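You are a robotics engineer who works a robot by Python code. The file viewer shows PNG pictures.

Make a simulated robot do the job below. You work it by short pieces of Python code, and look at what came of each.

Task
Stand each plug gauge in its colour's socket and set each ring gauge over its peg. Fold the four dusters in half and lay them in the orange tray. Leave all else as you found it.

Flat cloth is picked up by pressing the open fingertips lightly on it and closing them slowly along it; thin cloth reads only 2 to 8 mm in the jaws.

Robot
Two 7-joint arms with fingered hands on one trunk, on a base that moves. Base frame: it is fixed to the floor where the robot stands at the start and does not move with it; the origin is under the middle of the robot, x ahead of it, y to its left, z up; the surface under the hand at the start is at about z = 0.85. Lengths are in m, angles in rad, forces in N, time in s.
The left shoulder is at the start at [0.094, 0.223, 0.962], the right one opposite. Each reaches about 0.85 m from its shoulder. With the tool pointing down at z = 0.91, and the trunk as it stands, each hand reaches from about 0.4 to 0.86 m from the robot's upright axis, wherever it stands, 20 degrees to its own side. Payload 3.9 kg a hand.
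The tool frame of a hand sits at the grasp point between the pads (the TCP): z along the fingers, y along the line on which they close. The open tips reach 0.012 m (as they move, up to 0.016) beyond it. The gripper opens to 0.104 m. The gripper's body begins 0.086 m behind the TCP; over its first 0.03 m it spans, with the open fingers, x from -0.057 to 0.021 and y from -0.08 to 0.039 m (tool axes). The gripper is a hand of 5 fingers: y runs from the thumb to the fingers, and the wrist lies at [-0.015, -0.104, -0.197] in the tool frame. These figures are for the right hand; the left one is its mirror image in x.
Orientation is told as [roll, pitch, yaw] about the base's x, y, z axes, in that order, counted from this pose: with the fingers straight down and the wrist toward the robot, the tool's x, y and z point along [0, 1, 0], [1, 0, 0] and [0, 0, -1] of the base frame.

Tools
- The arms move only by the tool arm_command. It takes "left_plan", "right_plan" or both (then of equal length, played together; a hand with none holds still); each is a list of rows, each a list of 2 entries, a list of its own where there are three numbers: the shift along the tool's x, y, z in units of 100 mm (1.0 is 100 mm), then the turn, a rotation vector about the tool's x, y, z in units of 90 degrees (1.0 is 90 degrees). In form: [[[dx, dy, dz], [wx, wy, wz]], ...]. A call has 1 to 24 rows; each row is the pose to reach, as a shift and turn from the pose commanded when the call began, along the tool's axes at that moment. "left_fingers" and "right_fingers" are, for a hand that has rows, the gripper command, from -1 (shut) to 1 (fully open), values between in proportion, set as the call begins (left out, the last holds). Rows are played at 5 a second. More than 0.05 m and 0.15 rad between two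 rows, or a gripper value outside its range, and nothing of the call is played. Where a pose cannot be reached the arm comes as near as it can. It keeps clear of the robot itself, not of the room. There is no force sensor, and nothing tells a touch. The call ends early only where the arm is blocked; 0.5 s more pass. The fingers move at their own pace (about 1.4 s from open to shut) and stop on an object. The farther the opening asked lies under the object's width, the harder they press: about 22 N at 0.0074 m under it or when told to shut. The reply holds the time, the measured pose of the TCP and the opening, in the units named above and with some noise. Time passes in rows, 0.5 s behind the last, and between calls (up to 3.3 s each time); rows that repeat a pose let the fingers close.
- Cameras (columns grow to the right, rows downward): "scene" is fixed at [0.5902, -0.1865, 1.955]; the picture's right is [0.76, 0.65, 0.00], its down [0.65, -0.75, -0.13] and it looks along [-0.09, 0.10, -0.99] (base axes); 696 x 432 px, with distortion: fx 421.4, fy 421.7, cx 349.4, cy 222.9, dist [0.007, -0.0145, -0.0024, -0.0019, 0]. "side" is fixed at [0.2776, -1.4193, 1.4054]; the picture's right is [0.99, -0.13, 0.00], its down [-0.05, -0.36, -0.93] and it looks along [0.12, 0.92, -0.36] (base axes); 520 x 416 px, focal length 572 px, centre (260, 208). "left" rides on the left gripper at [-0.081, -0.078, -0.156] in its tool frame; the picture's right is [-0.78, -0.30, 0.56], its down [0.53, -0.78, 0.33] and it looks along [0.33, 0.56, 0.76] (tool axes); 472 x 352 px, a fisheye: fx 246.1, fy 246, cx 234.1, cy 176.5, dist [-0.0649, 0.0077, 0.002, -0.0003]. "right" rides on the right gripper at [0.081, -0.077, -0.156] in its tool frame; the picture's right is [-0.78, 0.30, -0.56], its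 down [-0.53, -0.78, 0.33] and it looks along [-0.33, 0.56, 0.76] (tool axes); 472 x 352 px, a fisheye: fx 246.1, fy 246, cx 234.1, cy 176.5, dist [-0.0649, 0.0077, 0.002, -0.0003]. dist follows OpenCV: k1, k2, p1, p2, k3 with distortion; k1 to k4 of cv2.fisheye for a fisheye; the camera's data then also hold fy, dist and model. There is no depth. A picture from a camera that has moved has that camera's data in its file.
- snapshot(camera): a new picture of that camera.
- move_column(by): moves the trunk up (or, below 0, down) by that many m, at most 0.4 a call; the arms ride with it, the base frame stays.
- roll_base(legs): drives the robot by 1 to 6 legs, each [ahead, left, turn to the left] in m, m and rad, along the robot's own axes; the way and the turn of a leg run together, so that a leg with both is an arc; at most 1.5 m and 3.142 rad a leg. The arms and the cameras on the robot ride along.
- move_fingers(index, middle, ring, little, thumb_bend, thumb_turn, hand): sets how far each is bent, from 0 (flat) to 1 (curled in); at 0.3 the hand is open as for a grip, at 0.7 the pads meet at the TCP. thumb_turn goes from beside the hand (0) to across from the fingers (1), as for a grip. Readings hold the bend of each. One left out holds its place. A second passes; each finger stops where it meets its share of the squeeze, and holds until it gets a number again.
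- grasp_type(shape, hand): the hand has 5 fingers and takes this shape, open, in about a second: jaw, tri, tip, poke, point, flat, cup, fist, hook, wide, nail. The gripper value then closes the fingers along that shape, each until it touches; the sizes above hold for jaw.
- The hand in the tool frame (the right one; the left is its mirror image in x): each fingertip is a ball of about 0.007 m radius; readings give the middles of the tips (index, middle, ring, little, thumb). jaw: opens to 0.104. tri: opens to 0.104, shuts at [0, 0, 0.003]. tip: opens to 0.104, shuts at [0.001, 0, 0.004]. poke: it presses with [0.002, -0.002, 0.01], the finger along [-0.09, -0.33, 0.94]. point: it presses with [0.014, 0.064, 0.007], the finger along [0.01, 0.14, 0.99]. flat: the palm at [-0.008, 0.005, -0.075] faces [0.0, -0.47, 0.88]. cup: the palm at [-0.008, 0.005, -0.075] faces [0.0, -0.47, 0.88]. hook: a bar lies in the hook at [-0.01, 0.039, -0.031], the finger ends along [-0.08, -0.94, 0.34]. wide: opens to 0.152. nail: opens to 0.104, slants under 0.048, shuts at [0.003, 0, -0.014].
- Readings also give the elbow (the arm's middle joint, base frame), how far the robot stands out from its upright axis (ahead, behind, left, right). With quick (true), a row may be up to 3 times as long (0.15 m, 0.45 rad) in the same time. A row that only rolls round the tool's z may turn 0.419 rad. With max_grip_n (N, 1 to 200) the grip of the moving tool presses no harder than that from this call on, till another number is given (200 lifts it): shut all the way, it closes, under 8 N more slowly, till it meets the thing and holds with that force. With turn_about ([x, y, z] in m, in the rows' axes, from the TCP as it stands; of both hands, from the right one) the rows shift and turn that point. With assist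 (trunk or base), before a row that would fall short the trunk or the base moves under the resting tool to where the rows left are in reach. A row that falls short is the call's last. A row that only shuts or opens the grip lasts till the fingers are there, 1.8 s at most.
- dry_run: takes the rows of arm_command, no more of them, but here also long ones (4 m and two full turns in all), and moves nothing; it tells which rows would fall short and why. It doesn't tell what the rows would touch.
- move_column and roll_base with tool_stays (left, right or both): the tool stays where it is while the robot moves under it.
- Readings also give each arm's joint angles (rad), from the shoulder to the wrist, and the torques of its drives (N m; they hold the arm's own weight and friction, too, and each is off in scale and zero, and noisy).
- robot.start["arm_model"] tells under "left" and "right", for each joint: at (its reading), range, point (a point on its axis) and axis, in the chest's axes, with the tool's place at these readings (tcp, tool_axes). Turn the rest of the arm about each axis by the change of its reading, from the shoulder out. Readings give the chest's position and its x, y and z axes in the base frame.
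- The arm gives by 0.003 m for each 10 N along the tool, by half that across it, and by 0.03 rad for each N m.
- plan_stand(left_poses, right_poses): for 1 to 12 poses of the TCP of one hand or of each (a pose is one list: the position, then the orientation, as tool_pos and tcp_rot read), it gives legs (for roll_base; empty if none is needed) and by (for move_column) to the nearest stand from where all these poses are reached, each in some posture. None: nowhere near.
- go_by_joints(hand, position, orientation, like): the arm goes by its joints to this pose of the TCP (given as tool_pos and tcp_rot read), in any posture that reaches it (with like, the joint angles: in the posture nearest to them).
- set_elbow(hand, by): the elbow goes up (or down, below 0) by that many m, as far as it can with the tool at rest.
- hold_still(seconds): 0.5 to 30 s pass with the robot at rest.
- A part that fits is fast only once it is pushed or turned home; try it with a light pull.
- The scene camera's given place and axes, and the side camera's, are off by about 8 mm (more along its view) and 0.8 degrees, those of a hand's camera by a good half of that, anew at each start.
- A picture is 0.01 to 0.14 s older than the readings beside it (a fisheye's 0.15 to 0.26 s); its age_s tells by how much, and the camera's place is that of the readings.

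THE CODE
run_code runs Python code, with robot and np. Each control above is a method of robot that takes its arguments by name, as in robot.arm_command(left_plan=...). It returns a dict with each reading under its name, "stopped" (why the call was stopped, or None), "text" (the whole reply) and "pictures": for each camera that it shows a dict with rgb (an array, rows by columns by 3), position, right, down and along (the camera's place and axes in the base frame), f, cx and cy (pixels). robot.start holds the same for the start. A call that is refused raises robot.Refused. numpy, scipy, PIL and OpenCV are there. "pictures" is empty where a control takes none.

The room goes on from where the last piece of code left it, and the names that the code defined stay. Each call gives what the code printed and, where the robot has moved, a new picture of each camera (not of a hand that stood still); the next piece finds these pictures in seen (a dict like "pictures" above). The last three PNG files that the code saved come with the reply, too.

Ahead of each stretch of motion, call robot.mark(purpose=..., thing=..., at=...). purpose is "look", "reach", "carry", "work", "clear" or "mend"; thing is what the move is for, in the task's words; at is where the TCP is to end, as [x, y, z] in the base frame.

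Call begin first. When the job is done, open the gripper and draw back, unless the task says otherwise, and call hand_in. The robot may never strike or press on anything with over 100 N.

Request:
begin()

```text
The code runs in /workdir/runs/start0.
clock: 0.0
left_tool_pos: [0.6027, 0.0872, 1.086]
left_tcp_rot: [0.002, 0.003, 0.0]
left_gripper_width: 0.1036
left_shape: jaw
left_bend: [0.3, 0.3, 0.3, 0.3, 0.3, 0.97]
left_fingertips: [[-0.0055, 0.0581, 0.0026], [0.0113, 0.0586, 0.0045], [0.0278, 0.0593, -0.0003], [0.0426, 0.0564, -0.0193], [-0.0001, -0.0594, 0.0014]]
left_joint angles: [2.147, 0.239, -0.85, 1.283, 0.993, -2.012, 0.777]
left_joint torques: [19.14, 0.92, 4.37, 0.25, -0.32, 0.72, -0.25]
left_elbow: [0.3994, 0.2834, 1.0615]
right_tool_pos: [0.3943, -0.3943, 0.9971]
right_tcp_rot: [0.0, 0.002, -0.001]
right_gripper_width: 0.1034
right_shape: jaw
right_bend: [0.3, 0.3, 0.3, 0.3, 0.3, 0.97]
right_fingertips: [[0.0063, 0.0571, 0.0033], [-0.0108, 0.059, 0.0044], [-0.0285, 0.0587, 0.0], [-0.0432, 0.0573, -0.0185], [-0.0002, -0.059, 0.0014]]
right_joint angles: [0.501, 1.655, 0.635, 2.075, 1.728, -1.698, 0.557]
right_joint torques: [4.92, 13.0, 4.74, -2.9, -0.46, 0.7, 0.04]
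right_elbow: [0.1026, -0.5471, 1.0047]
trunk travel left (down, up): [-0.1, 0.291]
robot x, y, heading: [0.0009, 0.002, -0.002]
stands out: [0.679, 0.446, 0.364, 0.619]
chest position: [0.0577, -0.0015, 0.973]
chest axes: [[0.9547, 0.0005, -0.2976], [0.0, 1.0, 0.0016], [0.2976, -0.0016, 0.9547]]
at 0 s; pictures: scene, right, left, side
```

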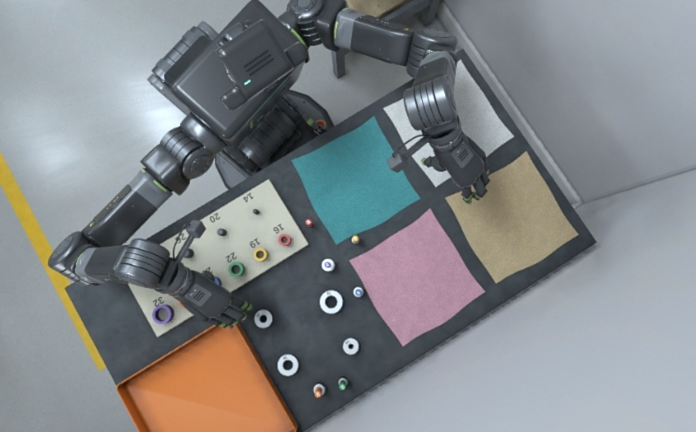

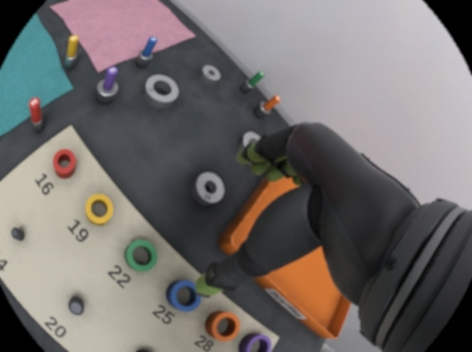

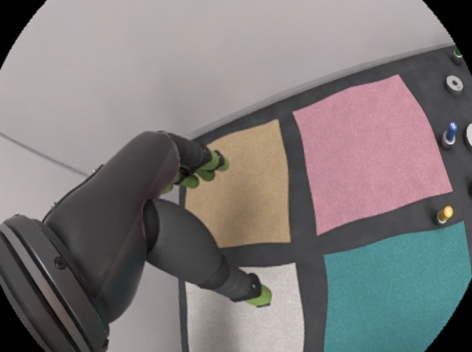

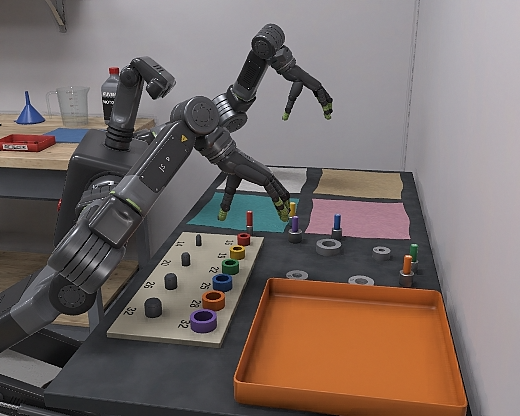

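```python
import numpy as np, cv2, pickle
from PIL import Image
S=robot.start
print(S.keys())
for k,v in S['pictures'].items():
    print(k,{a:(b if a!='rgb' else b.shape) for a,b in v.items()})
print(S['arm_model'])
def up(img,box,s,name):
    x0,y0,x1,y1=box
    c=img[y0:y1,x0:x1]
    c=cv2.resize(c,None,fx=s,fy=s,interpolation=cv2.INTER_CUBIC)
    Image.fromarray(c).save(name)
up(S['pictures']['scene']['rgb'],(110,160,410,432),4,'a.png')
up(S['pictures']['side']['rgb'],(90,150,490,416),3,'b.png')
up(S['pictures']['right']['rgb'],(0,0,472,352),3,'c.png')
```

```text
dict_keys(['stopped', 'text', 'clock', 'left_tool_pos', 'left_tcp_rot', 'left_gripper_width', 'left_shape', 'left_bend', 'left_fingertips', 'left_joint angles', 'left_joint torques', 'left_elbow', 'right_tool_pos', 'right_tcp_rot', 'right_gripper_width', 'right_shape', 'right_bend', 'right_fingertips', 'right_joint angles', 'right_joint torques', 'right_elbow', 'trunk travel left (down, up)', 'robot x, y, heading', 'stands out', 'chest position', 'chest axes', 'pictures', 'arm_model'])
scene {'position': array([ 0.5902, -0.1865,  1.955 ]), 'right': array([0.7571, 0.6533, 0.    ]), 'down': array([ 0.6473, -0.7502, -0.1344]), 'along': array([-0.0878,  0.1018, -0.9909]), 'f': 421.4, 'cx': 349.4, 'cy': 222.9, 'fy': 421.7, 'dist': array([ 0.007 , -0.0145, -0.0024, -0.0019,  0.    ]), 'model': 'radial', 'age_s': 0.029, 'rgb': (432, 696, 3)}
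right {'position': array([ 0.3164, -0.3119,  1.1535]), 'right': array([ 0.2981, -0.7768,  0.5547]), 'down': array([-0.7767, -0.5352, -0.3321]), 'along': array([ 0.5549, -0.3319, -0.7629]), 'f': 246.1, 'cx': 234.1, 'cy': 176.5, 'fy': 246.0, 'dist': array([-0.0649,  0.0077,  0.002 , -0.0003]), 'model': 'fisheye', 'age_s': 0.186, 'rgb': (352, 472, 3)}
left {'position': array([0.5237, 0.0056, 1.2403]), 'right': array([-0.2974, -0.7752, -0.5573]), 'down': array([-0.7777,  0.5352, -0.3296]), 'along': array([ 0.5537,  0.3355, -0.7622]), 'f': 246.1, 'cx': 234.1, 'cy': 176.5, 'fy': 246.0, 'dist': array([-0.0649,  0.0077,  0.002 , -0.0003]), 'model': 'fisheye', 'age_s': 0.167, 'rgb': (352, 472, 3)}
side {'position': array([ 0.2776, -1.4193,  1.4054]), 'right': array([ 0.9912, -0.1322,  0.    ]), 'down': array([-0.0476, -0.3572, -0.9328]), 'along': array([ 0.1233,  0.9246, -0.3604]), 'f': 571.5, 'cx': 260.0, 'cy': 208.0, 'age_s': 0.026, 'rgb': (416, 520, 3)}
{'left': {'at': [2.14728, 0.23998, -0.85015, 1.28352, 0.99397, -2.01306, 0.77597], 'range': [[-1.15192, 2.96706], [-0.40143, 2.56563], [-2.56563, 2.56563], [0.03491, 2.51327], [-2.86234, 2.86234], [-2.00713, 2.00713], [-3.00197, 3.00197]], 'point': [[0.0377, 0.1551, -0.0001], [0.0378, 0.2246, -0.0002], [0.1177, 0.248, 0.052], [0.2999, 0.288, 0.1868], [0.3194, 0.2356, 0.2683], [0.325, 0.1058, 0.4276], [0.3697, 0.1057, 0.3956]], 'axis': [[-0.0005, -1.0, 0.0016], [-0.547, 0.0016, 0.8371], [-0.8132, -0.2381, -0.531], [0.542, -0.6421, -0.5422], [-0.0272, 0.6315, -0.7749], [-0.4084, -0.7146, -0.5679], [-0.8129, 0.0018, 0.5824]], 'slides': [False, False, False, False, False, False, False], 'tcp': [0.4836, 0.0903, 0.2706], 'tool_axes': [[0.0007, 1.0, -0.0021], [0.9543, -0.0001, 0.2988], [0.2988, -0.0022, -0.9543]]}, 'right': {'at': [0.50143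, 1.6551, 0.63478, 2.07485, 1.7284, -1.69821, 0.55763], 'range': [[-1.15192, 2.96706], [-0.40143, 2.56563], [-2.56563, 2.56563], [0.03491, 2.51327], [-2.86234, 2.86234], [-2.00713, 2.00713], [-3.00197, 3.00197]], 'point': [[0.0376, -0.152, 0.0004], [0.0375, -0.2215, 0.0005], [0.0335, -0.3194, 0.0079], [0.0325, -0.5469, 0.0433], [0.0733, -0.5129, 0.1266], [0.153, -0.4047, 0.2823], [0.1977, -0.4049, 0.2502]], 'axis': [[-0.0005, -1.0, 0.0016], [-0.8758, -0.0003, -0.4827], [-0.0411, -0.9963, 0.0753], [-0.9066, 0.0689, 0.4164], [0.3876, 0.526, 0.757], [0.3071, -0.848, 0.432], [0.8128, -0.0024, -0.5825]], 'slides': [False, False, False, False, False, False, False], 'tcp': [0.3116, -0.3903, 0.1251], 'tool_axes': [[0.0013, 1.0, -0.0023], [0.9544, -0.0006, 0.2986], [0.2986, -0.0025, -0.9544]]}}
at 0 s; pictures: a.png, b.png, c.png
```

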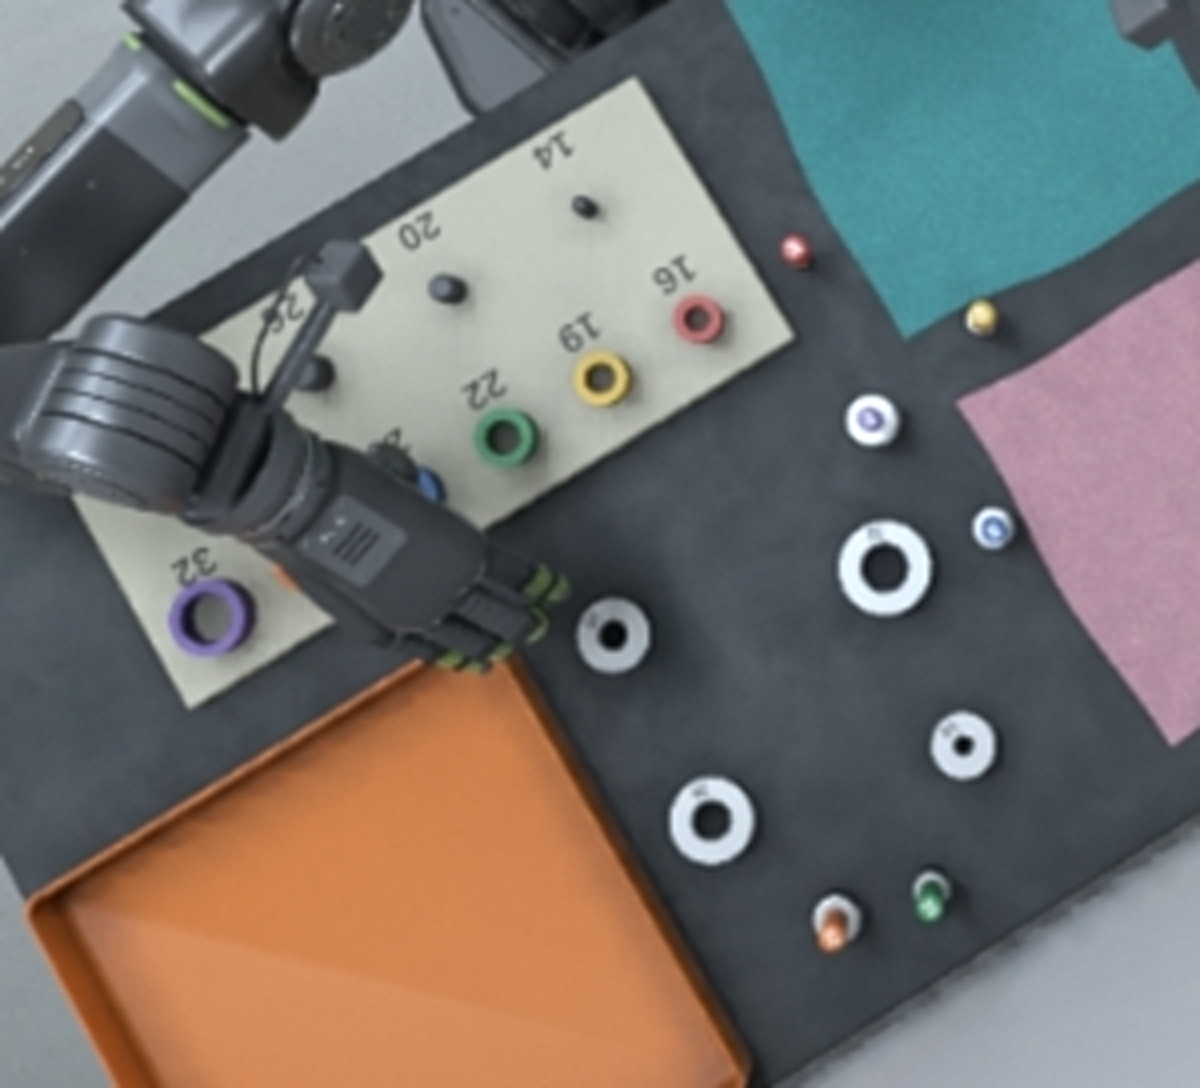

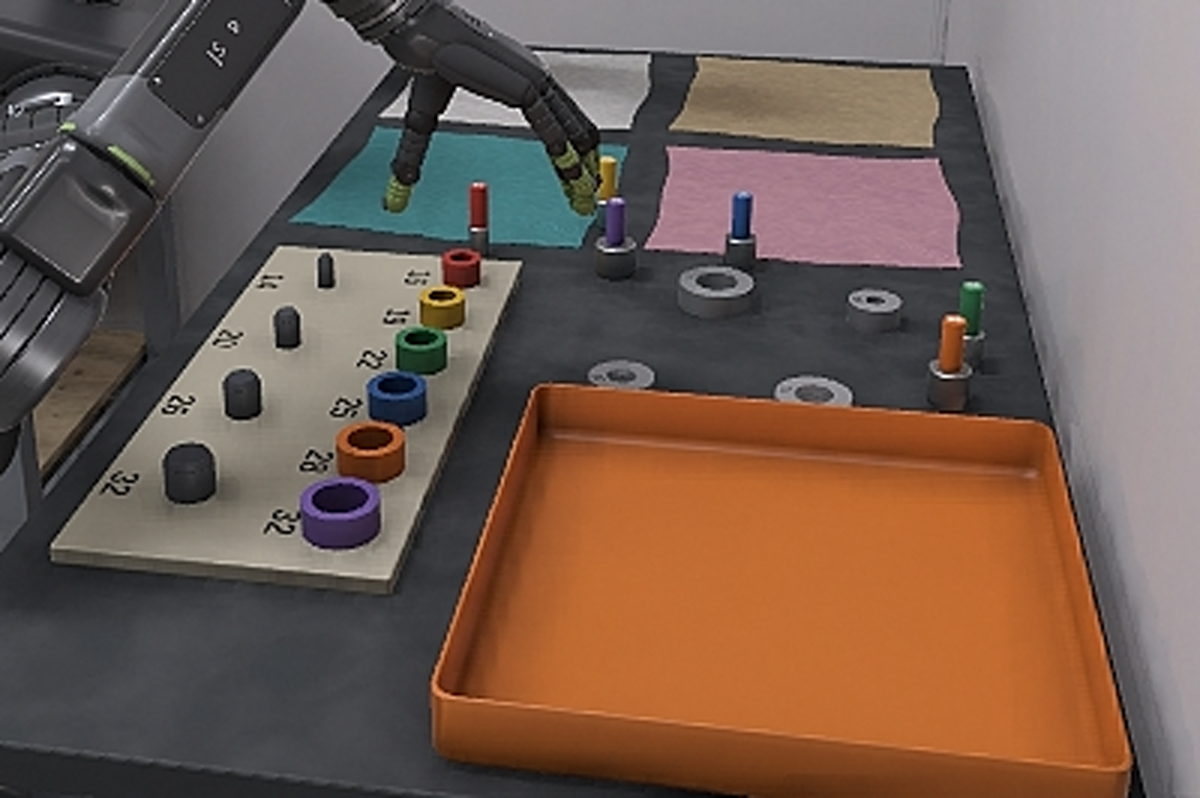

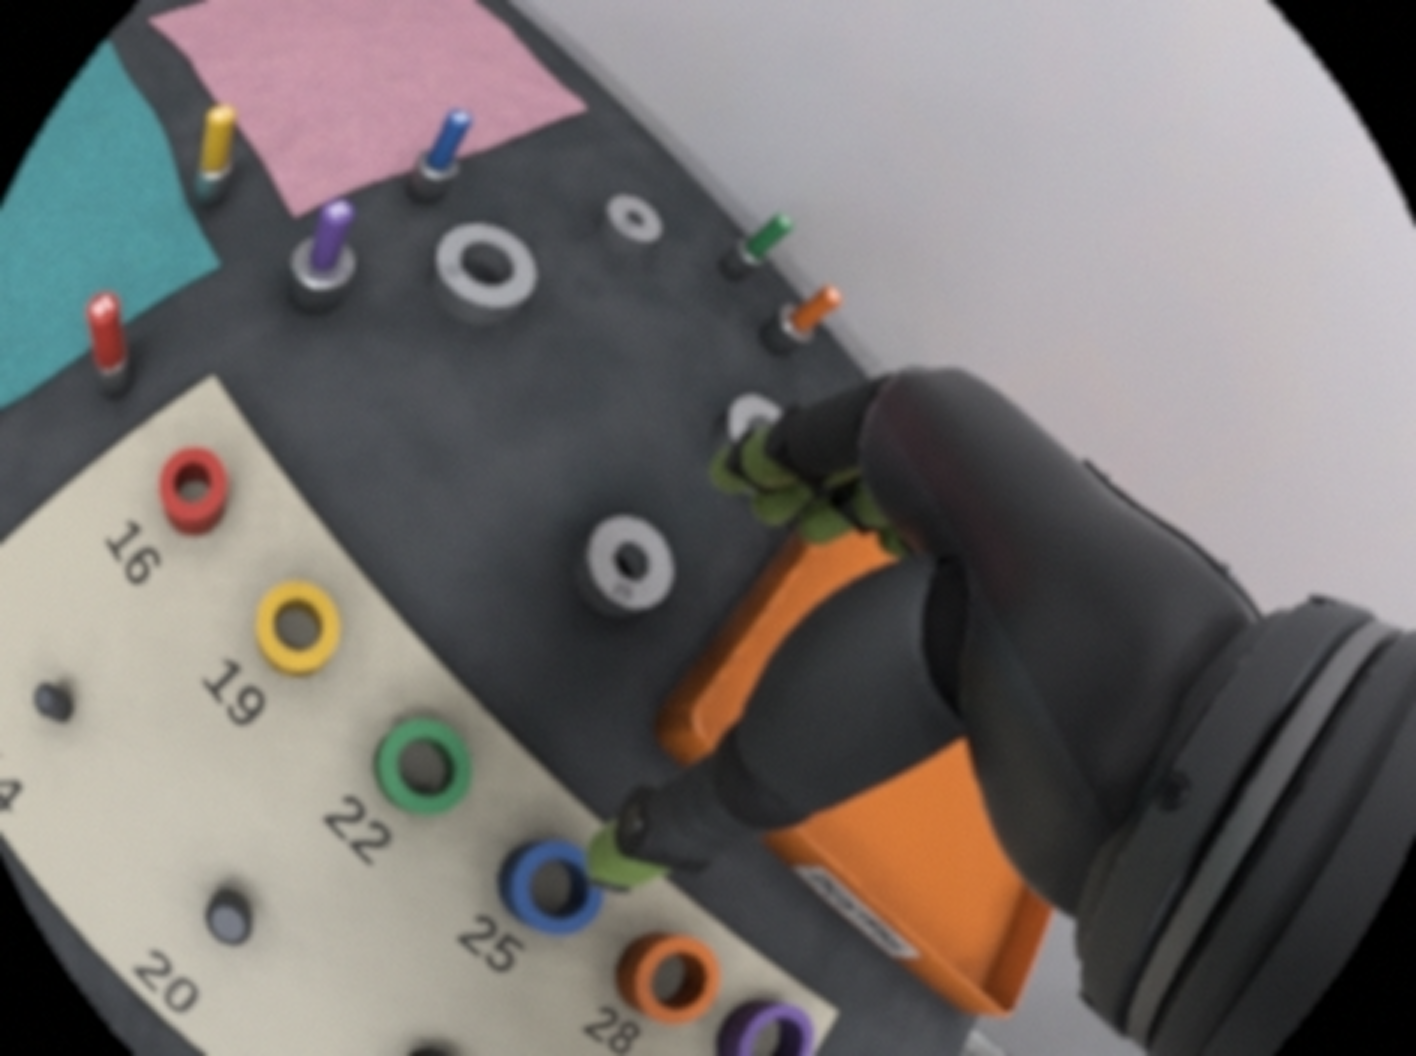

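```python
from scipy.spatial.transform import Rotation as Rot
from scipy.optimize import least_squares
np.set_printoptions(precision=4,suppress=True,linewidth=160)
def snap(cam,n=4):
    ims=[];cs=[]
    for i in range(n):
        r=robot.snapshot(camera=cam)
        p=r['pictures'][cam]
        ims.append(p['rgb'].astype(np.float32));cs.append(p)
    p=dict(cs[-1])
    p['rgb']=np.clip(np.mean(ims,0),0,255).astype(np.uint8)
    p['fl']=np.mean(ims,0)
    for k in ['position','right','down','along']:
        p[k]=np.mean([c[k] for c in cs],0)
    p['reading']={k:v for k,v in r.items() if k!='pictures'}
    return p
import time
t=time.time()
P0={c:snap(c,6) for c in ['scene','side','right','left']}
print(time.time()-t)
print(P0['left']['reading']['text'])
for c in P0: print(c,P0[c]['position'],P0[c]['along'])
up(P0['scene']['rgb'],(270,30,620,370),4,'a.png')
up(P0['left']['rgb'],(0,0,472,352),3,'b.png')
up(P0['side']['rgb'],(180,180,440,300),6,'c.png')
```

```text
14.819509029388428
taken
scene [ 0.5902 -0.1865  1.955 ] [-0.0878  0.1018 -0.9909]
side [ 0.2776 -1.4193  1.4054] [ 0.1233  0.9246 -0.3604]
right [ 0.3164 -0.3119  1.1535] [ 0.5549 -0.3319 -0.7629]
left [0.5237 0.0056 1.2403] [ 0.5537  0.3355 -0.7622]
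at 0 s; pictures: a.png, b.png, c.png
```

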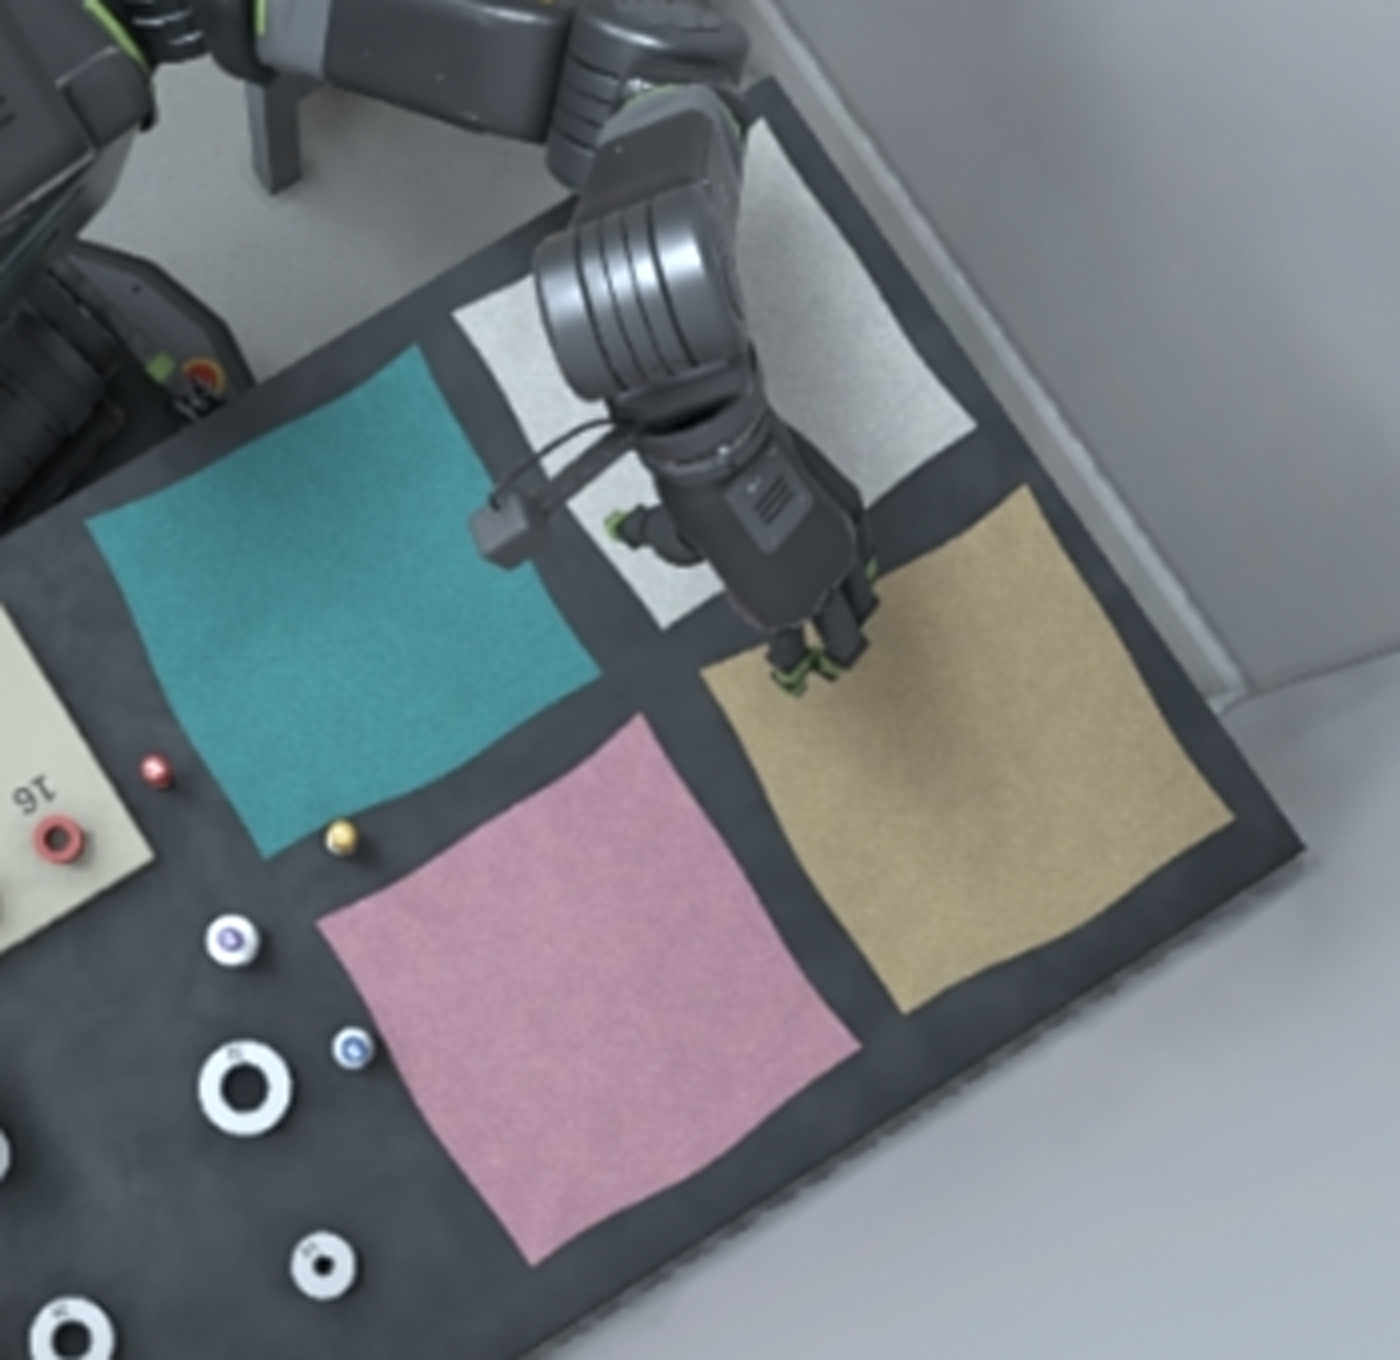

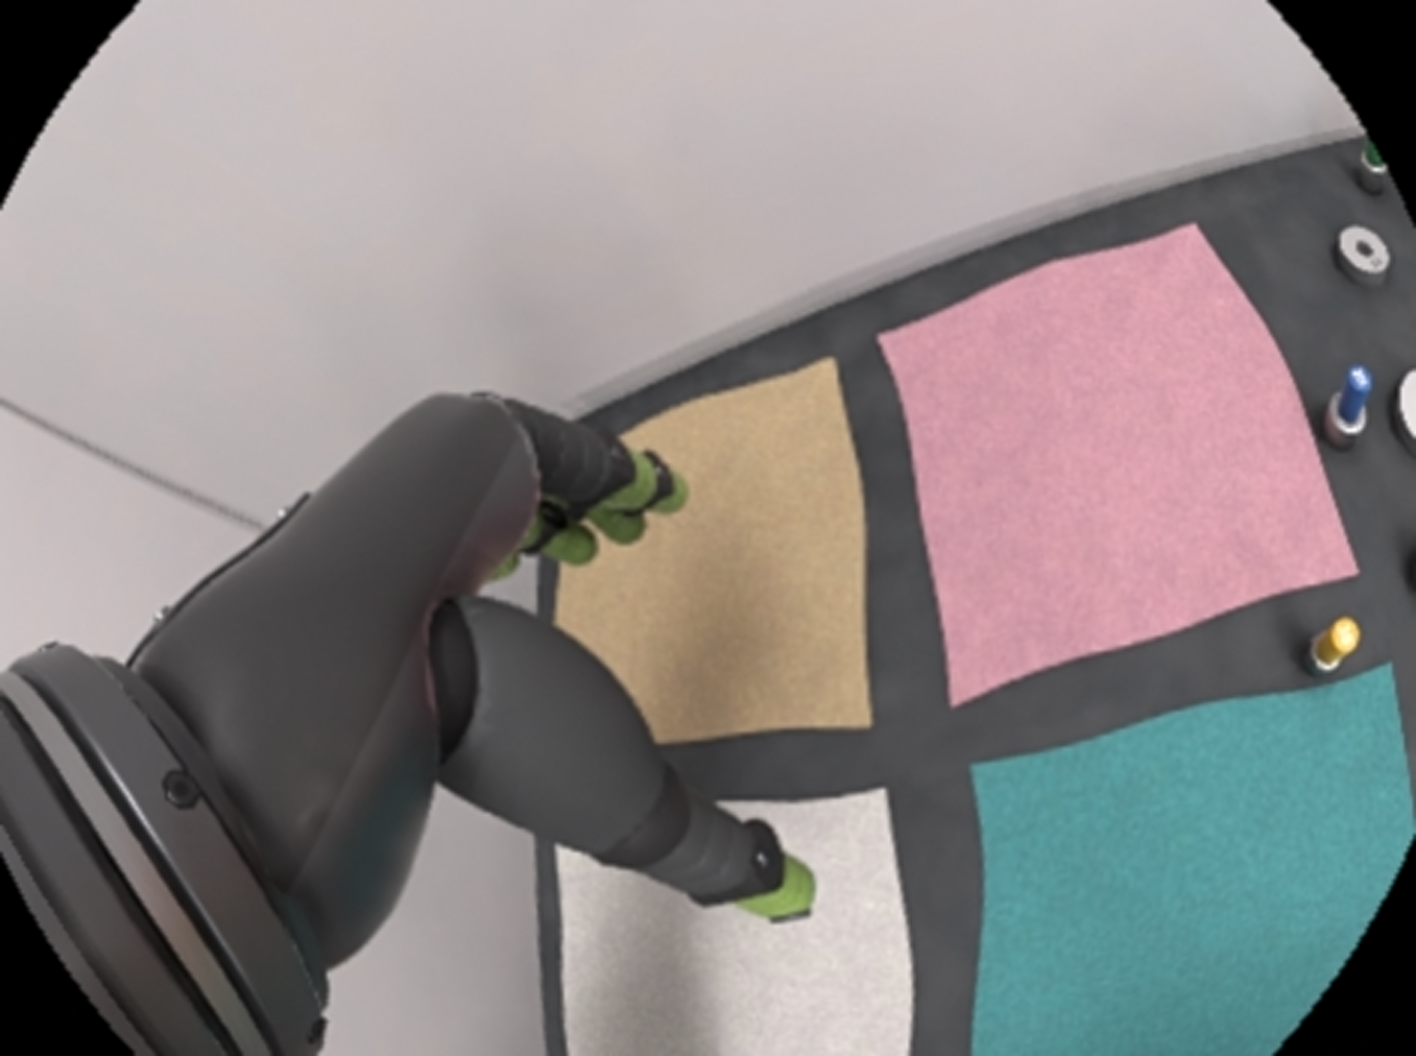

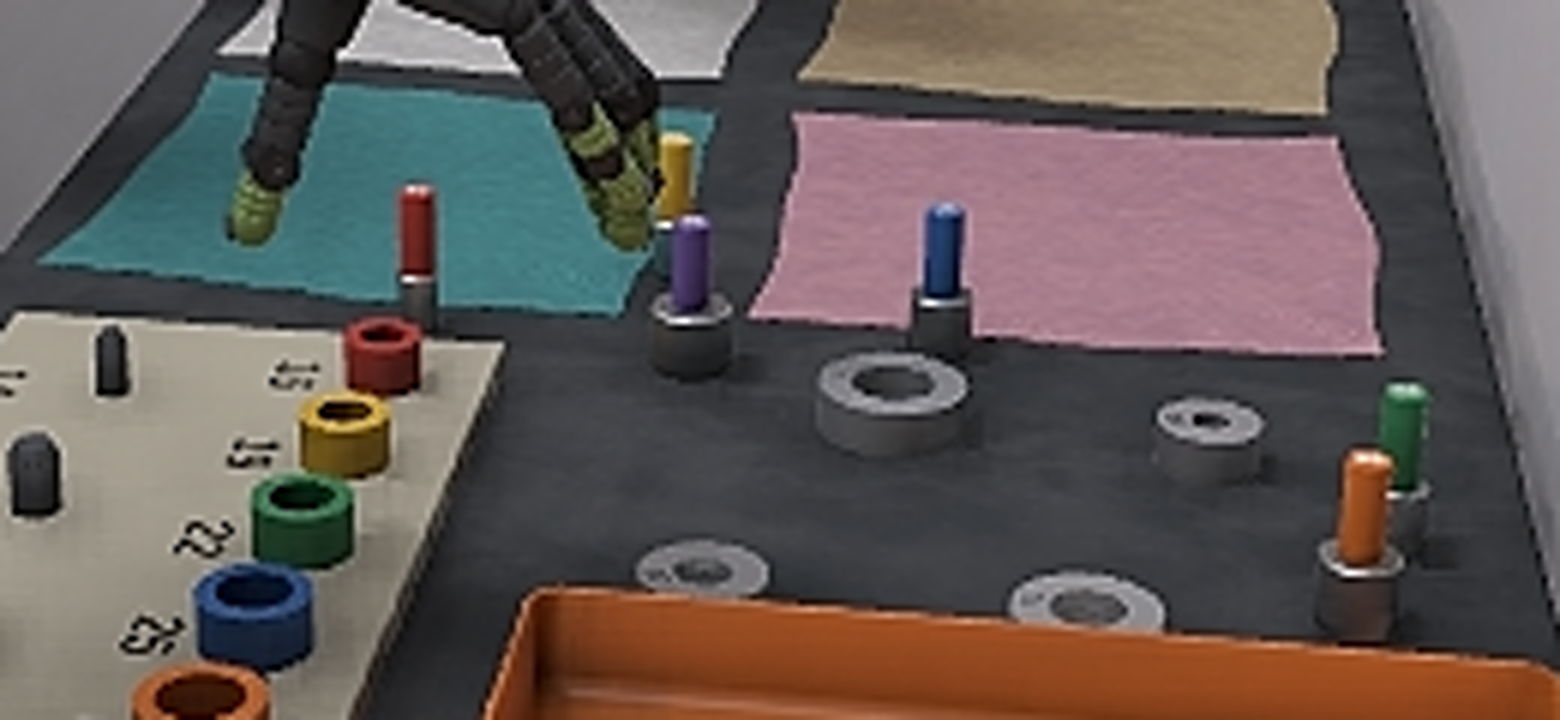

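```python
R0=np.array([[0,1,0],[1,0,0],[0,0,-1.]]).T
def Rtool(rpy): return Rot.from_euler('xyz',rpy).as_matrix()@R0
def rpy_of(R): return Rot.from_matrix(R@R0.T).as_euler('xyz')
def orth(R):
    u,s,vt=np.linalg.svd(R);return u@vt
def camRT(p,d=None):
    R=orth(np.array([p['right'],p['down'],p['along']]).T);t=np.array(p['position'],float)
    if d is not None:
        t=t+R@d[:3];R=R@Rot.from_rotvec(d[3:6]).as_matrix()
    return R,t
def proj_c(p,X):
    X=np.atleast_2d(X);f=p['f'];fy=p.get('fy',f);m=p.get('model')
    if m=='fisheye':
        r=np.hypot(X[:,0],X[:,1]);th=np.arctan2(r,X[:,2]);k=p['dist']
        td=th*(1+k[0]*th**2+k[1]*th**4+k[2]*th**6+k[3]*th**8);s=td/np.maximum(r,1e-12)
        x=X[:,0]*s;y=X[:,1]*s
    else:
        x=X[:,0]/X[:,2];y=X[:,1]/X[:,2]
        if m=='radial':
            k1,k2,p1,p2,k3=p['dist'];r2=x*x+y*y;g=1+k1*r2+k2*r2**2+k3*r2**3
            x,y=x*g+2*p1*x*y+p2*(r2+2*x*x),y*g+p1*(r2+2*y*y)+2*p2*x*y
    return np.c_[f*x+p['cx'],fy*y+p['cy']]
CAL={c:np.zeros(6) for c in ['scene','side','left','right']}
def proj(p,X,d=None):
    if d is None: d=CAL[p['name']]
    R,t=camRT(p,d);return proj_c(p,(np.atleast_2d(X)-t)@R)
def ray(p,uv,d=None):
    if d is None: d=CAL[p['name']]
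    uv=np.atleast_2d(np.array(uv,float));f=p['f'];fy=p.get('fy',f);m=p.get('model')
    x=(uv[:,0]-p['cx'])/f;y=(uv[:,1]-p['cy'])/fy
    if m=='fisheye':
        td=np.hypot(x,y);th=td.copy();k=p['dist']
        for i in range(30): th=td/(1+k[0]*th**2+k[1]*th**4+k[2]*th**6+k[3]*th**8)
        s=np.sin(th)/np.maximum(td,1e-12);v=np.c_[x*s,y*s,np.cos(th)]
    else:
        if m=='radial':
            K=np.array([[f,0,p['cx']],[0,fy,p['cy']],[0,0,1]]);q=cv2.undistortPoints(uv.reshape(-1,1,2),K,p['dist']).reshape(-1,2);x,y=q.T
        v=np.c_[x,y,np.ones_like(x)];v/=np.linalg.norm(v,axis=1)[:,None]
    R,t=camRT(p,d);return t,v@R.T
def onz(p,uv,z):
    t,v=ray(p,uv);return t+v*((z-t[2])/v[:,2])[:,None]
for c in P0:P0[c]['name']=c
OBS=[]
def add(p,o,s,pts,sig=0.5):
    for k,(X,Y) in pts.items(): OBS.append((p,k,np.array([(X+.5)/s-.5+o[0],(Y+.5)/s-.5+o[1]]),sig))
add(P0['scene'],(110,160),4,dict(s_red=(699,318),s_yellow=(602,378),s_green=(506,437),s_purple=(209,617),b_fl=(793,337),b_nl=(637,76),b_fr=(191,709),p_red=(795,249),p_yellow=(982,317),p_purple=(870,419),p_blue=(994,529),p_green=(930,904),p_orange=(832,933),r32=(885,568),r20=(613,635),r14=(963,745),r26=(712,821),g14=(583,206),g20=(445,289)))
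add(P0['scene'],(270,30),4,dict(c_teal_nr=(86,522),c_teal_nl=(417,344),c_teal_fl=(602,675),c_teal_fr=(266,860),c_pink_nr=(317,922),c_pink_nl=(641,712),c_pink_fl=(861,1046),c_pink_fr=(533,1267),c_tan_nr=(700,670),c_tan_nl=(1027,484),c_tan_fl=(1235,819),c_tan_fr=(905,1014),c_white_nr=(453,314),c_white_nl=(763,117),c_white_fl=(976,426),c_white_fr=(665,630),c_table_fl=(1305,848),c_table_nl=(772,76)))
add(P0['side'],(90,150),3,dict(s_red=(461,257),s_yellow=(442,295),s_green=(421,336),s_blue=(397,383),s_orange=(370,436),s_purple=(340,493),b_fl=(522,261),b_nl=(279,247),b_fr=(390,581),b_nr=(51,548),c_table_fl=(966,66),c_tan_nl=(697,57),c_tan_fl=(934,70),c_tan_fr=(933,145),c_tan_nr=(669,128),c_white_fl=(651,54),c_white_fr=(631,128),c_white_nr=(379,117),g26=(242,376),g32=(189,453)))
add(P0['side'],(180,180),6,dict(c_teal_nr=(38,261),c_teal_nl=(213,73),c_teal_fl=(716,115),c_teal_fr=(622,316),c_pink_nr=(750,317),c_pink_nl=(794,114),c_pink_fl=(1337,138),c_pink_fr=(1384,354),p_red=(417,188),p_yellow=(676,137),p_purple=(692,220),p_blue=(945,209),p_green=(1405,389),p_orange=(1368,457),r32=(893,382),r14=(1210,420),r20=(703,571),r26=(1088,607),g14=(112,328),g20=(35,438)))
add(P0['right'],(0,0),3,dict(s_red=(194,482),s_yellow=(298,627),s_green=(423,767),s_blue=(552,888),s_orange=(670,979),b_fl=(216,375),b_fr=(838,1013),p_red=(104,303),p_yellow=(221,114),p_purple=(340,210),p_blue=(459,119),p_green=(783,222),p_orange=(830,295),r32=(486,265),r14=(634,218),r20=(630,562),c_pink_nr=(296,217),c_pink_nl=(149,19),c_pink_fr=(588,107),c_teal_fr=(220,265),c_teal_fl=(108,39),g14=(50,700),g20=(229,921)),0.7)
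add(P0['left'],(0,0),3,dict(c_pink_nr=(1358,573),c_pink_nl=(952,708),c_pink_fl=(878,336),c_pink_fr=(1196,223),c_tan_nr=(872,726),c_tan_fr=(834,357),c_white_fr=(886,788),c_teal_fl=(972,766),c_teal_fr=(1392,662),p_blue=(1359,377),p_yellow=(1345,631),r14=(1364,250)),0.7)
def grp(k): return k[0] if k[0] in 'csbprg' else k
def BA(OBS,verbose=True):
    names=sorted(set(o[1] for o in OBS));cams=['scene','side','left','right'];groups=sorted(set(grp(k) for k in names))
    z0=dict(c=.85,s=.88,b=.858,p=.92,r=.87,g=.89)
    x0=list(np.concatenate([CAL[c] for c in cams]))+[z0.get(g,.85) for g in groups]
    for k in names:
        o=[o for o in OBS if o[1]==k][0];x0+=list(onz(o[0],o[2],z0.get(grp(k),.85))[0,:2])
    byp={}
    for o in OBS: byp.setdefault(id(o[0]),[]).append(o)
    def un(x):
        cal={c:x[6*i:6*i+6] for i,c in enumerate(cams)};zz={g:x[24+i] for i,g in enumerate(groups)};b=24+len(groups)
        return cal,{k:np.array([x[b+2*i],x[b+2*i+1],zz[grp(k)]]) for i,k in enumerate(names)}
    def res(x):
        cal,pts=un(x);r=[]
        for os_ in byp.values():
            p=os_[0][0];r.append(((proj(p,np.array([pts[o[1]] for o in os_]),cal[p['name']])-np.array([o[2] for o in os_]))/np.array([o[3] for o in os_])[:,None]).ravel())
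        for c in cams:
            s=1 if c in('scene','side') else .55
            r.append(cal[c]/(s*np.array([.005,.005,.008,.008,.008,.008])))
        return np.concatenate(r)
    s=least_squares(res,np.array(x0),x_scale=0.01,loss='soft_l1',f_scale=2)
    cal,pts=un(s.x)
    if verbose:
        for os_ in byp.values():
            p=os_[0][0];e=proj(p,np.array([pts[o[1]] for o in os_]),cal[p['name']])-np.array([o[2] for o in os_]);n=np.linalg.norm(e,axis=1)
            print(p['name'],'rms',np.sqrt((n**2).mean()).round(2),'worst',os_[n.argmax()][1],n.max().round(2))
    return cal,pts
cal,PT=BA(OBS);CAL.update(cal)
for c in CAL:print(c,CAL[c])
for k in PT:print(k,PT[k])
```

```text
scene rms 0.32 worst g14 0.91
side rms 0.37 worst s_purple 0.69
right rms 0.52 worst p_yellow 0.84
left rms 0.47 worst r14 0.81
scene [-0.001  -0.0002  0.0209 -0.007  -0.0119  0.0023]
side [-0.0001  0.0017 -0.0015  0.0068 -0.0038  0.0037]
left [-0.0029 -0.0021  0.0004  0.0033 -0.     -0.003 ]
right [-0.0001  0.0019 -0.0021 -0.0012  0.0061 -0.0043]
b_fl [ 0.4441 -0.1985  0.8637]
b_fr [ 0.3127 -0.6177  0.8637]
b_nl [ 0.2542 -0.138   0.8637]
b_nr [ 0.1245 -0.5599  0.8637]
c_pink_fl [0.8605 0.0032 0.8545]
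c_pink_fr [ 0.7899 -0.2357  0.8545]
c_pink_nl [0.6193 0.0772 0.8545]
c_pink_nr [ 0.549  -0.162   0.8545]
c_table_fl [0.9973 0.2851 0.8545]
c_table_nl [0.41   0.4728 0.8545]
c_tan_fl [0.9534 0.2708 0.8545]
c_tan_fr [0.8685 0.0373 0.8545]
c_tan_nl [0.7157 0.3594 0.8545]
c_tan_nr [0.6317 0.1235 0.8545]
c_teal_fl [0.5839 0.0803 0.8545]
c_teal_fr [ 0.4976 -0.153   0.8545]
c_teal_nl [0.3494 0.1723 0.8545]
c_teal_nr [ 0.2624 -0.062   0.8545]
c_white_fl [0.666  0.3692 0.8545]
c_white_fr [0.5961 0.1296 0.8545]
c_white_nl [0.4237 0.446  0.8545]
c_white_nr [0.3541 0.2035 0.8545]
g14 [ 0.2911 -0.2247  0.8911]
g20 [ 0.2614 -0.3181  0.8911]
g26 [ 0.2311 -0.4158  0.8911]
g32 [ 0.2015 -0.5111  0.8911]
p_blue [ 0.617  -0.2059  0.9148]
p_green [ 0.7295 -0.3938  0.9148]
p_orange [ 0.6972 -0.4432  0.9148]
p_purple [ 0.5176 -0.2051  0.9148]
p_red [ 0.4156 -0.1561  0.9148]
p_yellow [ 0.5279 -0.1135  0.9148]
r14 [ 0.6892 -0.3177  0.8704]
r20 [ 0.4821 -0.4095  0.8704]
r26 [ 0.6024 -0.4529  0.8704]
r32 [ 0.5821 -0.2688  0.8704]
s_blue [ 0.33   -0.4265  0.8846]
s_green [ 0.3512 -0.3613  0.8846]
s_orange [ 0.3092 -0.4923  0.8846]
s_purple [ 0.2886 -0.5602  0.8846]
s_red [ 0.3934 -0.2287  0.8846]
s_yellow [ 0.372  -0.2958  0.8846]
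at 0 s; pictures: none, as the robot has not moved
```

```python
u=PT['b_fl']-PT['b_fr'];print(np.degrees(np.arctan2(u[1],u[0]))-90,np.linalg.norm(u))
u=PT['c_table_fl']-PT['c_table_nl'];print(np.degrees(np.arctan2(u[1],u[0])),np.linalg.norm(u))
TH=np.radians(-17.5);EA=np.array([np.cos(TH),np.sin(TH),0]);EL=np.array([-np.sin(TH),np.cos(TH),0]);EZ=np.array([0,0,1.])
def W(a,l,z): return a*EA+l*EL+z*EZ
def T(p): return np.array([p@EA,p@EL,p[2]])
for k in PT: print(k,T(PT[k]))
def topview(p,a0,a1,l0,l1,z,res,grid=None):
    # rows: a from far (top) to near; columns: l from left to right
    aa=np.arange(a1,a0,-res);ll=np.arange(l1,l0,-res);A,L=np.meshgrid(aa,ll,indexing='ij')
    X=A.reshape(-1,1)*EA+L.reshape(-1,1)*EL+z*EZ
    uv=proj(p,X).astype(np.float32).reshape(A.shape+(2,))
    im=cv2.remap(p['rgb'],uv[...,0],uv[...,1],cv2.INTER_CUBIC)
    if grid:
        ov=im.copy()
        for a in np.arange(np.ceil(a0/grid)*grid,a1,grid):
            y=int(round((a1-a)/res));cv2.line(ov,(0,y),(im.shape[1],y),(255,255,0),1)
        for l in np.arange(np.ceil(l0/grid)*grid,l1,grid):
            x=int(round((l1-l)/res));cv2.line(ov,(x,0),(x,im.shape[0]),(255,255,0),1)
        im=cv2.addWeighted(im,.75,ov,.25,0)
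        for a in np.arange(np.ceil(a0/grid)*grid,a1,grid):
            cv2.putText(im,'%.2f'%a,(2,int((a1-a)/res)-2),0,.4,(255,255,0),1)
        for l in np.arange(np.ceil(l0/grid)*grid,l1,grid):
            cv2.putText(im,'%.2f'%l,(int((l1-l)/res)+2,12),0,.4,(255,255,0),1)
    return im
def save(im,n): Image.fromarray(im).save(n)
save(topview(P0['scene'],0.0,0.95,-0.8,0.65,0.8545,0.001,0.05),'a.png')
save(topview(P0['right'],0.32,0.50,-0.48,-0.07,0.8846,0.00028,0.01),'b.png')
```

```text
-17.403075513842282 0.43928029448225314
-17.71904841775771 0.616593599092662
b_fl [ 0.4832 -0.0558  0.8637]
b_fr [ 0.484  -0.4951  0.8637]
b_nl [ 0.2839 -0.0552  0.8637]
b_nr [ 0.2871 -0.4965  0.8637]
c_pink_fl [0.8197 0.2618 0.8545]
c_pink_fr [0.8242 0.0127 0.8545]
c_pink_nl [0.5674 0.2598 0.8545]
c_pink_nr [0.5723 0.0105 0.8545]
c_table_fl [0.8654 0.5718 0.8545]
c_table_nl [0.2488 0.5742 0.8545]
c_tan_fl [0.8278 0.5449 0.8545]
c_tan_fr [0.8171 0.2968 0.8545]
c_tan_nl [0.5745 0.558  0.8545]
c_tan_nr [0.5653 0.3077 0.8545]
c_teal_fl [0.5328 0.2522 0.8545]
c_teal_fr [0.5206 0.0037 0.8545]
c_teal_nl [0.2814 0.2694 0.8545]
c_teal_nr [0.2689 0.0198 0.8545]
c_white_fl [0.5241 0.5524 0.8545]
c_white_fr [0.5295 0.3029 0.8545]
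c_white_nl [0.27   0.5527 0.8545]
c_white_nr [0.2765 0.3006 0.8545]
g14 [ 0.3452 -0.1268  0.8911]
g20 [ 0.345  -0.2248  0.8911]
g26 [ 0.3455 -0.3271  0.8911]
g32 [ 0.3458 -0.4269  0.8911]
p_blue [ 0.6503 -0.0108  0.9148]
p_green [ 0.8141 -0.1562  0.9148]
p_orange [ 0.7982 -0.213   0.9148]
p_purple [ 0.5553 -0.04    0.9148]
p_red [ 0.4433 -0.0239  0.9148]
p_yellow [0.5376 0.0505 0.9148]
r14 [ 0.7528 -0.0958  0.8704]
r20 [ 0.5829 -0.2456  0.8704]
r26 [ 0.7107 -0.2508  0.8704]
r32 [ 0.636  -0.0813  0.8704]
s_blue [ 0.443  -0.3076  0.8846]
s_green [ 0.4436 -0.2389  0.8846]
s_orange [ 0.4429 -0.3765  0.8846]
s_purple [ 0.4437 -0.4475  0.8846]
s_red [ 0.444  -0.0998  0.8846]
s_yellow [ 0.4437 -0.1702  0.8846]
at 0 s; pictures: a.png, b.png
```

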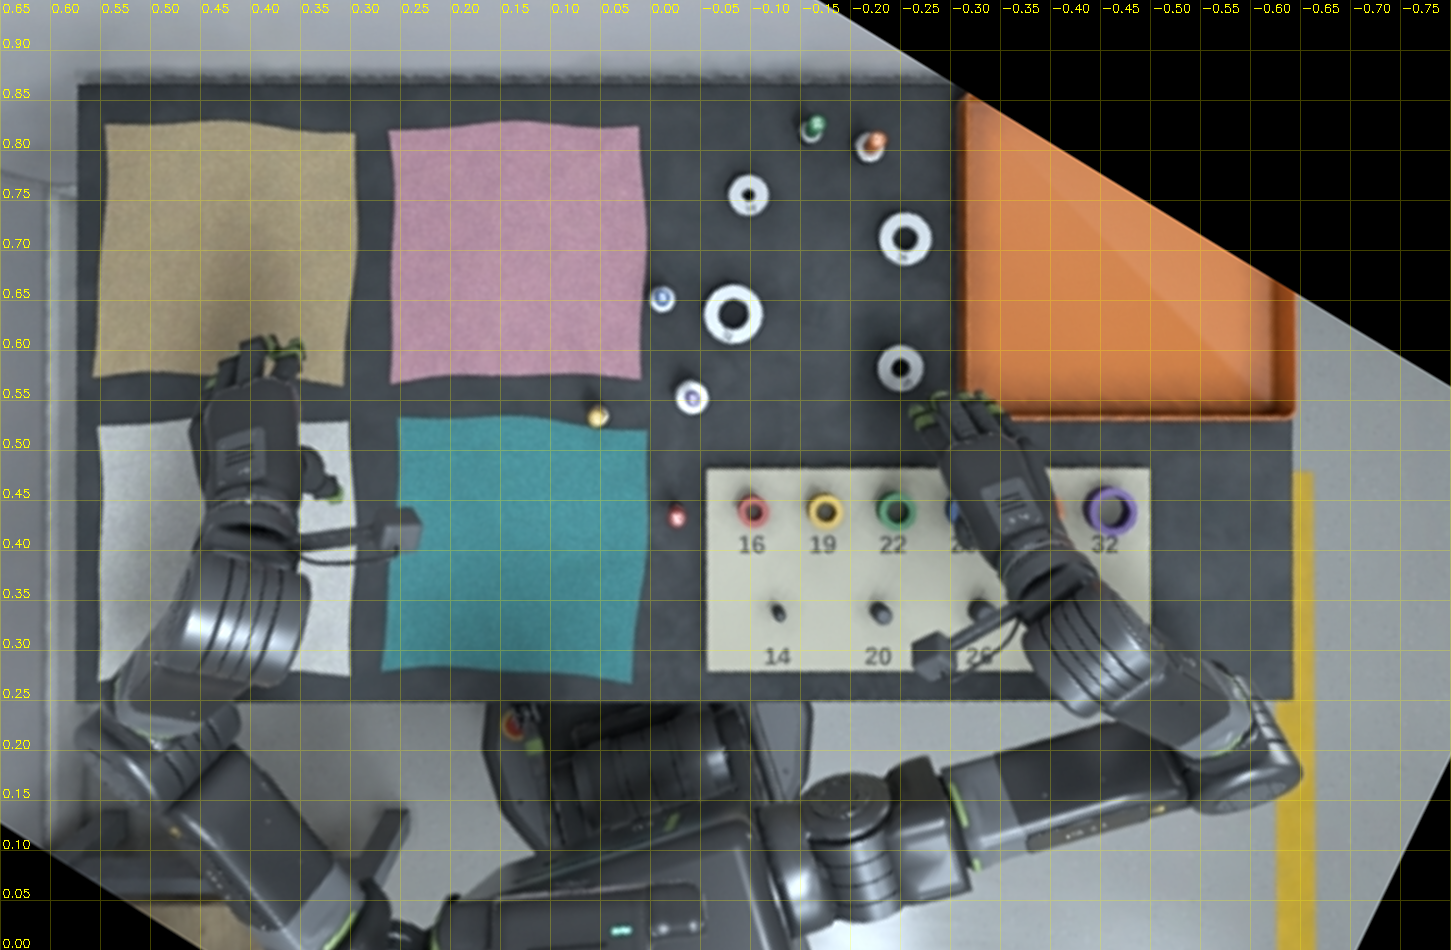

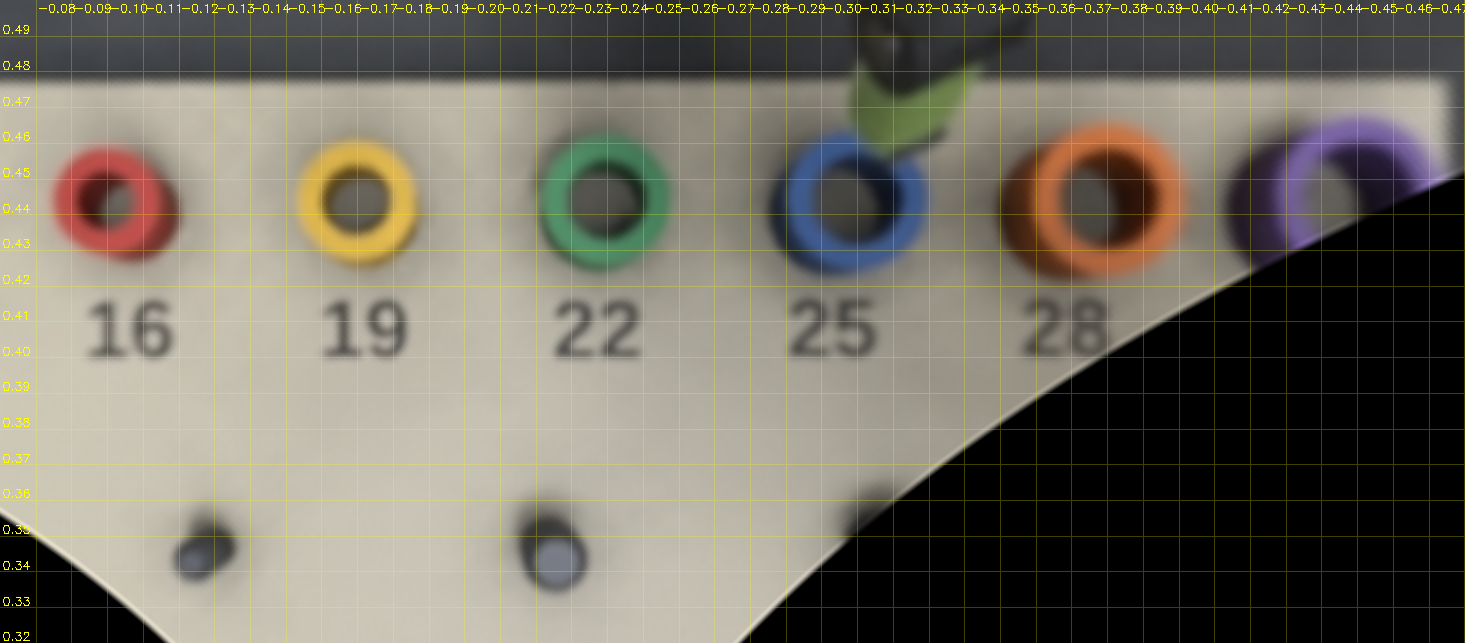

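```python
def vview(p,C,half=0.05,res=0.0002,upv=EZ,raw=False):
    # virtual pinhole view centred on point C, res = m/px at C's distance
    R,t=camRT(p,CAL[p['name']]);d=C-t;D=np.linalg.norm(d);d/=D
    r=np.cross(d,upv);r/=np.linalg.norm(r);dn=np.cross(d,r)
    n=int(half/res);g=(np.arange(2*n)-n+.5)*res;X,Y=np.meshgrid(g,g)
    Q=C+X.reshape(-1,1)*r+Y.reshape(-1,1)*dn
    uv=proj(p,Q).astype(np.float32).reshape(2*n,2*n,2)
    im=cv2.remap(p['rgb'],uv[...,0],uv[...,1],cv2.INTER_CUBIC)
    def f(Xw):
        v=np.atleast_2d(Xw)-t;s=D/(v@d)
        return np.c_[(v@r)*s/res+n-.5,(v@dn)*s/res+n-.5]
    return im,f
def gam(im,g=0.7): return (255*(im/255.)**g).astype(np.uint8)
rows=[]
for cam,ks in [('side',['p_red','p_purple','p_blue','p_orange']),('side',['g14','g20','g32','r32']),('right',['p_red','p_purple','p_blue','r20'])]:
    r=[]
    for k in ks:
        C=PT[k].copy();C[2]=0.885 if k[0]=='p' else 0.875
        im,f=vview(P0[cam],C,0.04,0.00022);r.append(gam(im))
    rows.append(np.hstack(r))
save(np.vstack(rows),'a.png')
```

```text
at 0 s; pictures: a.png
```

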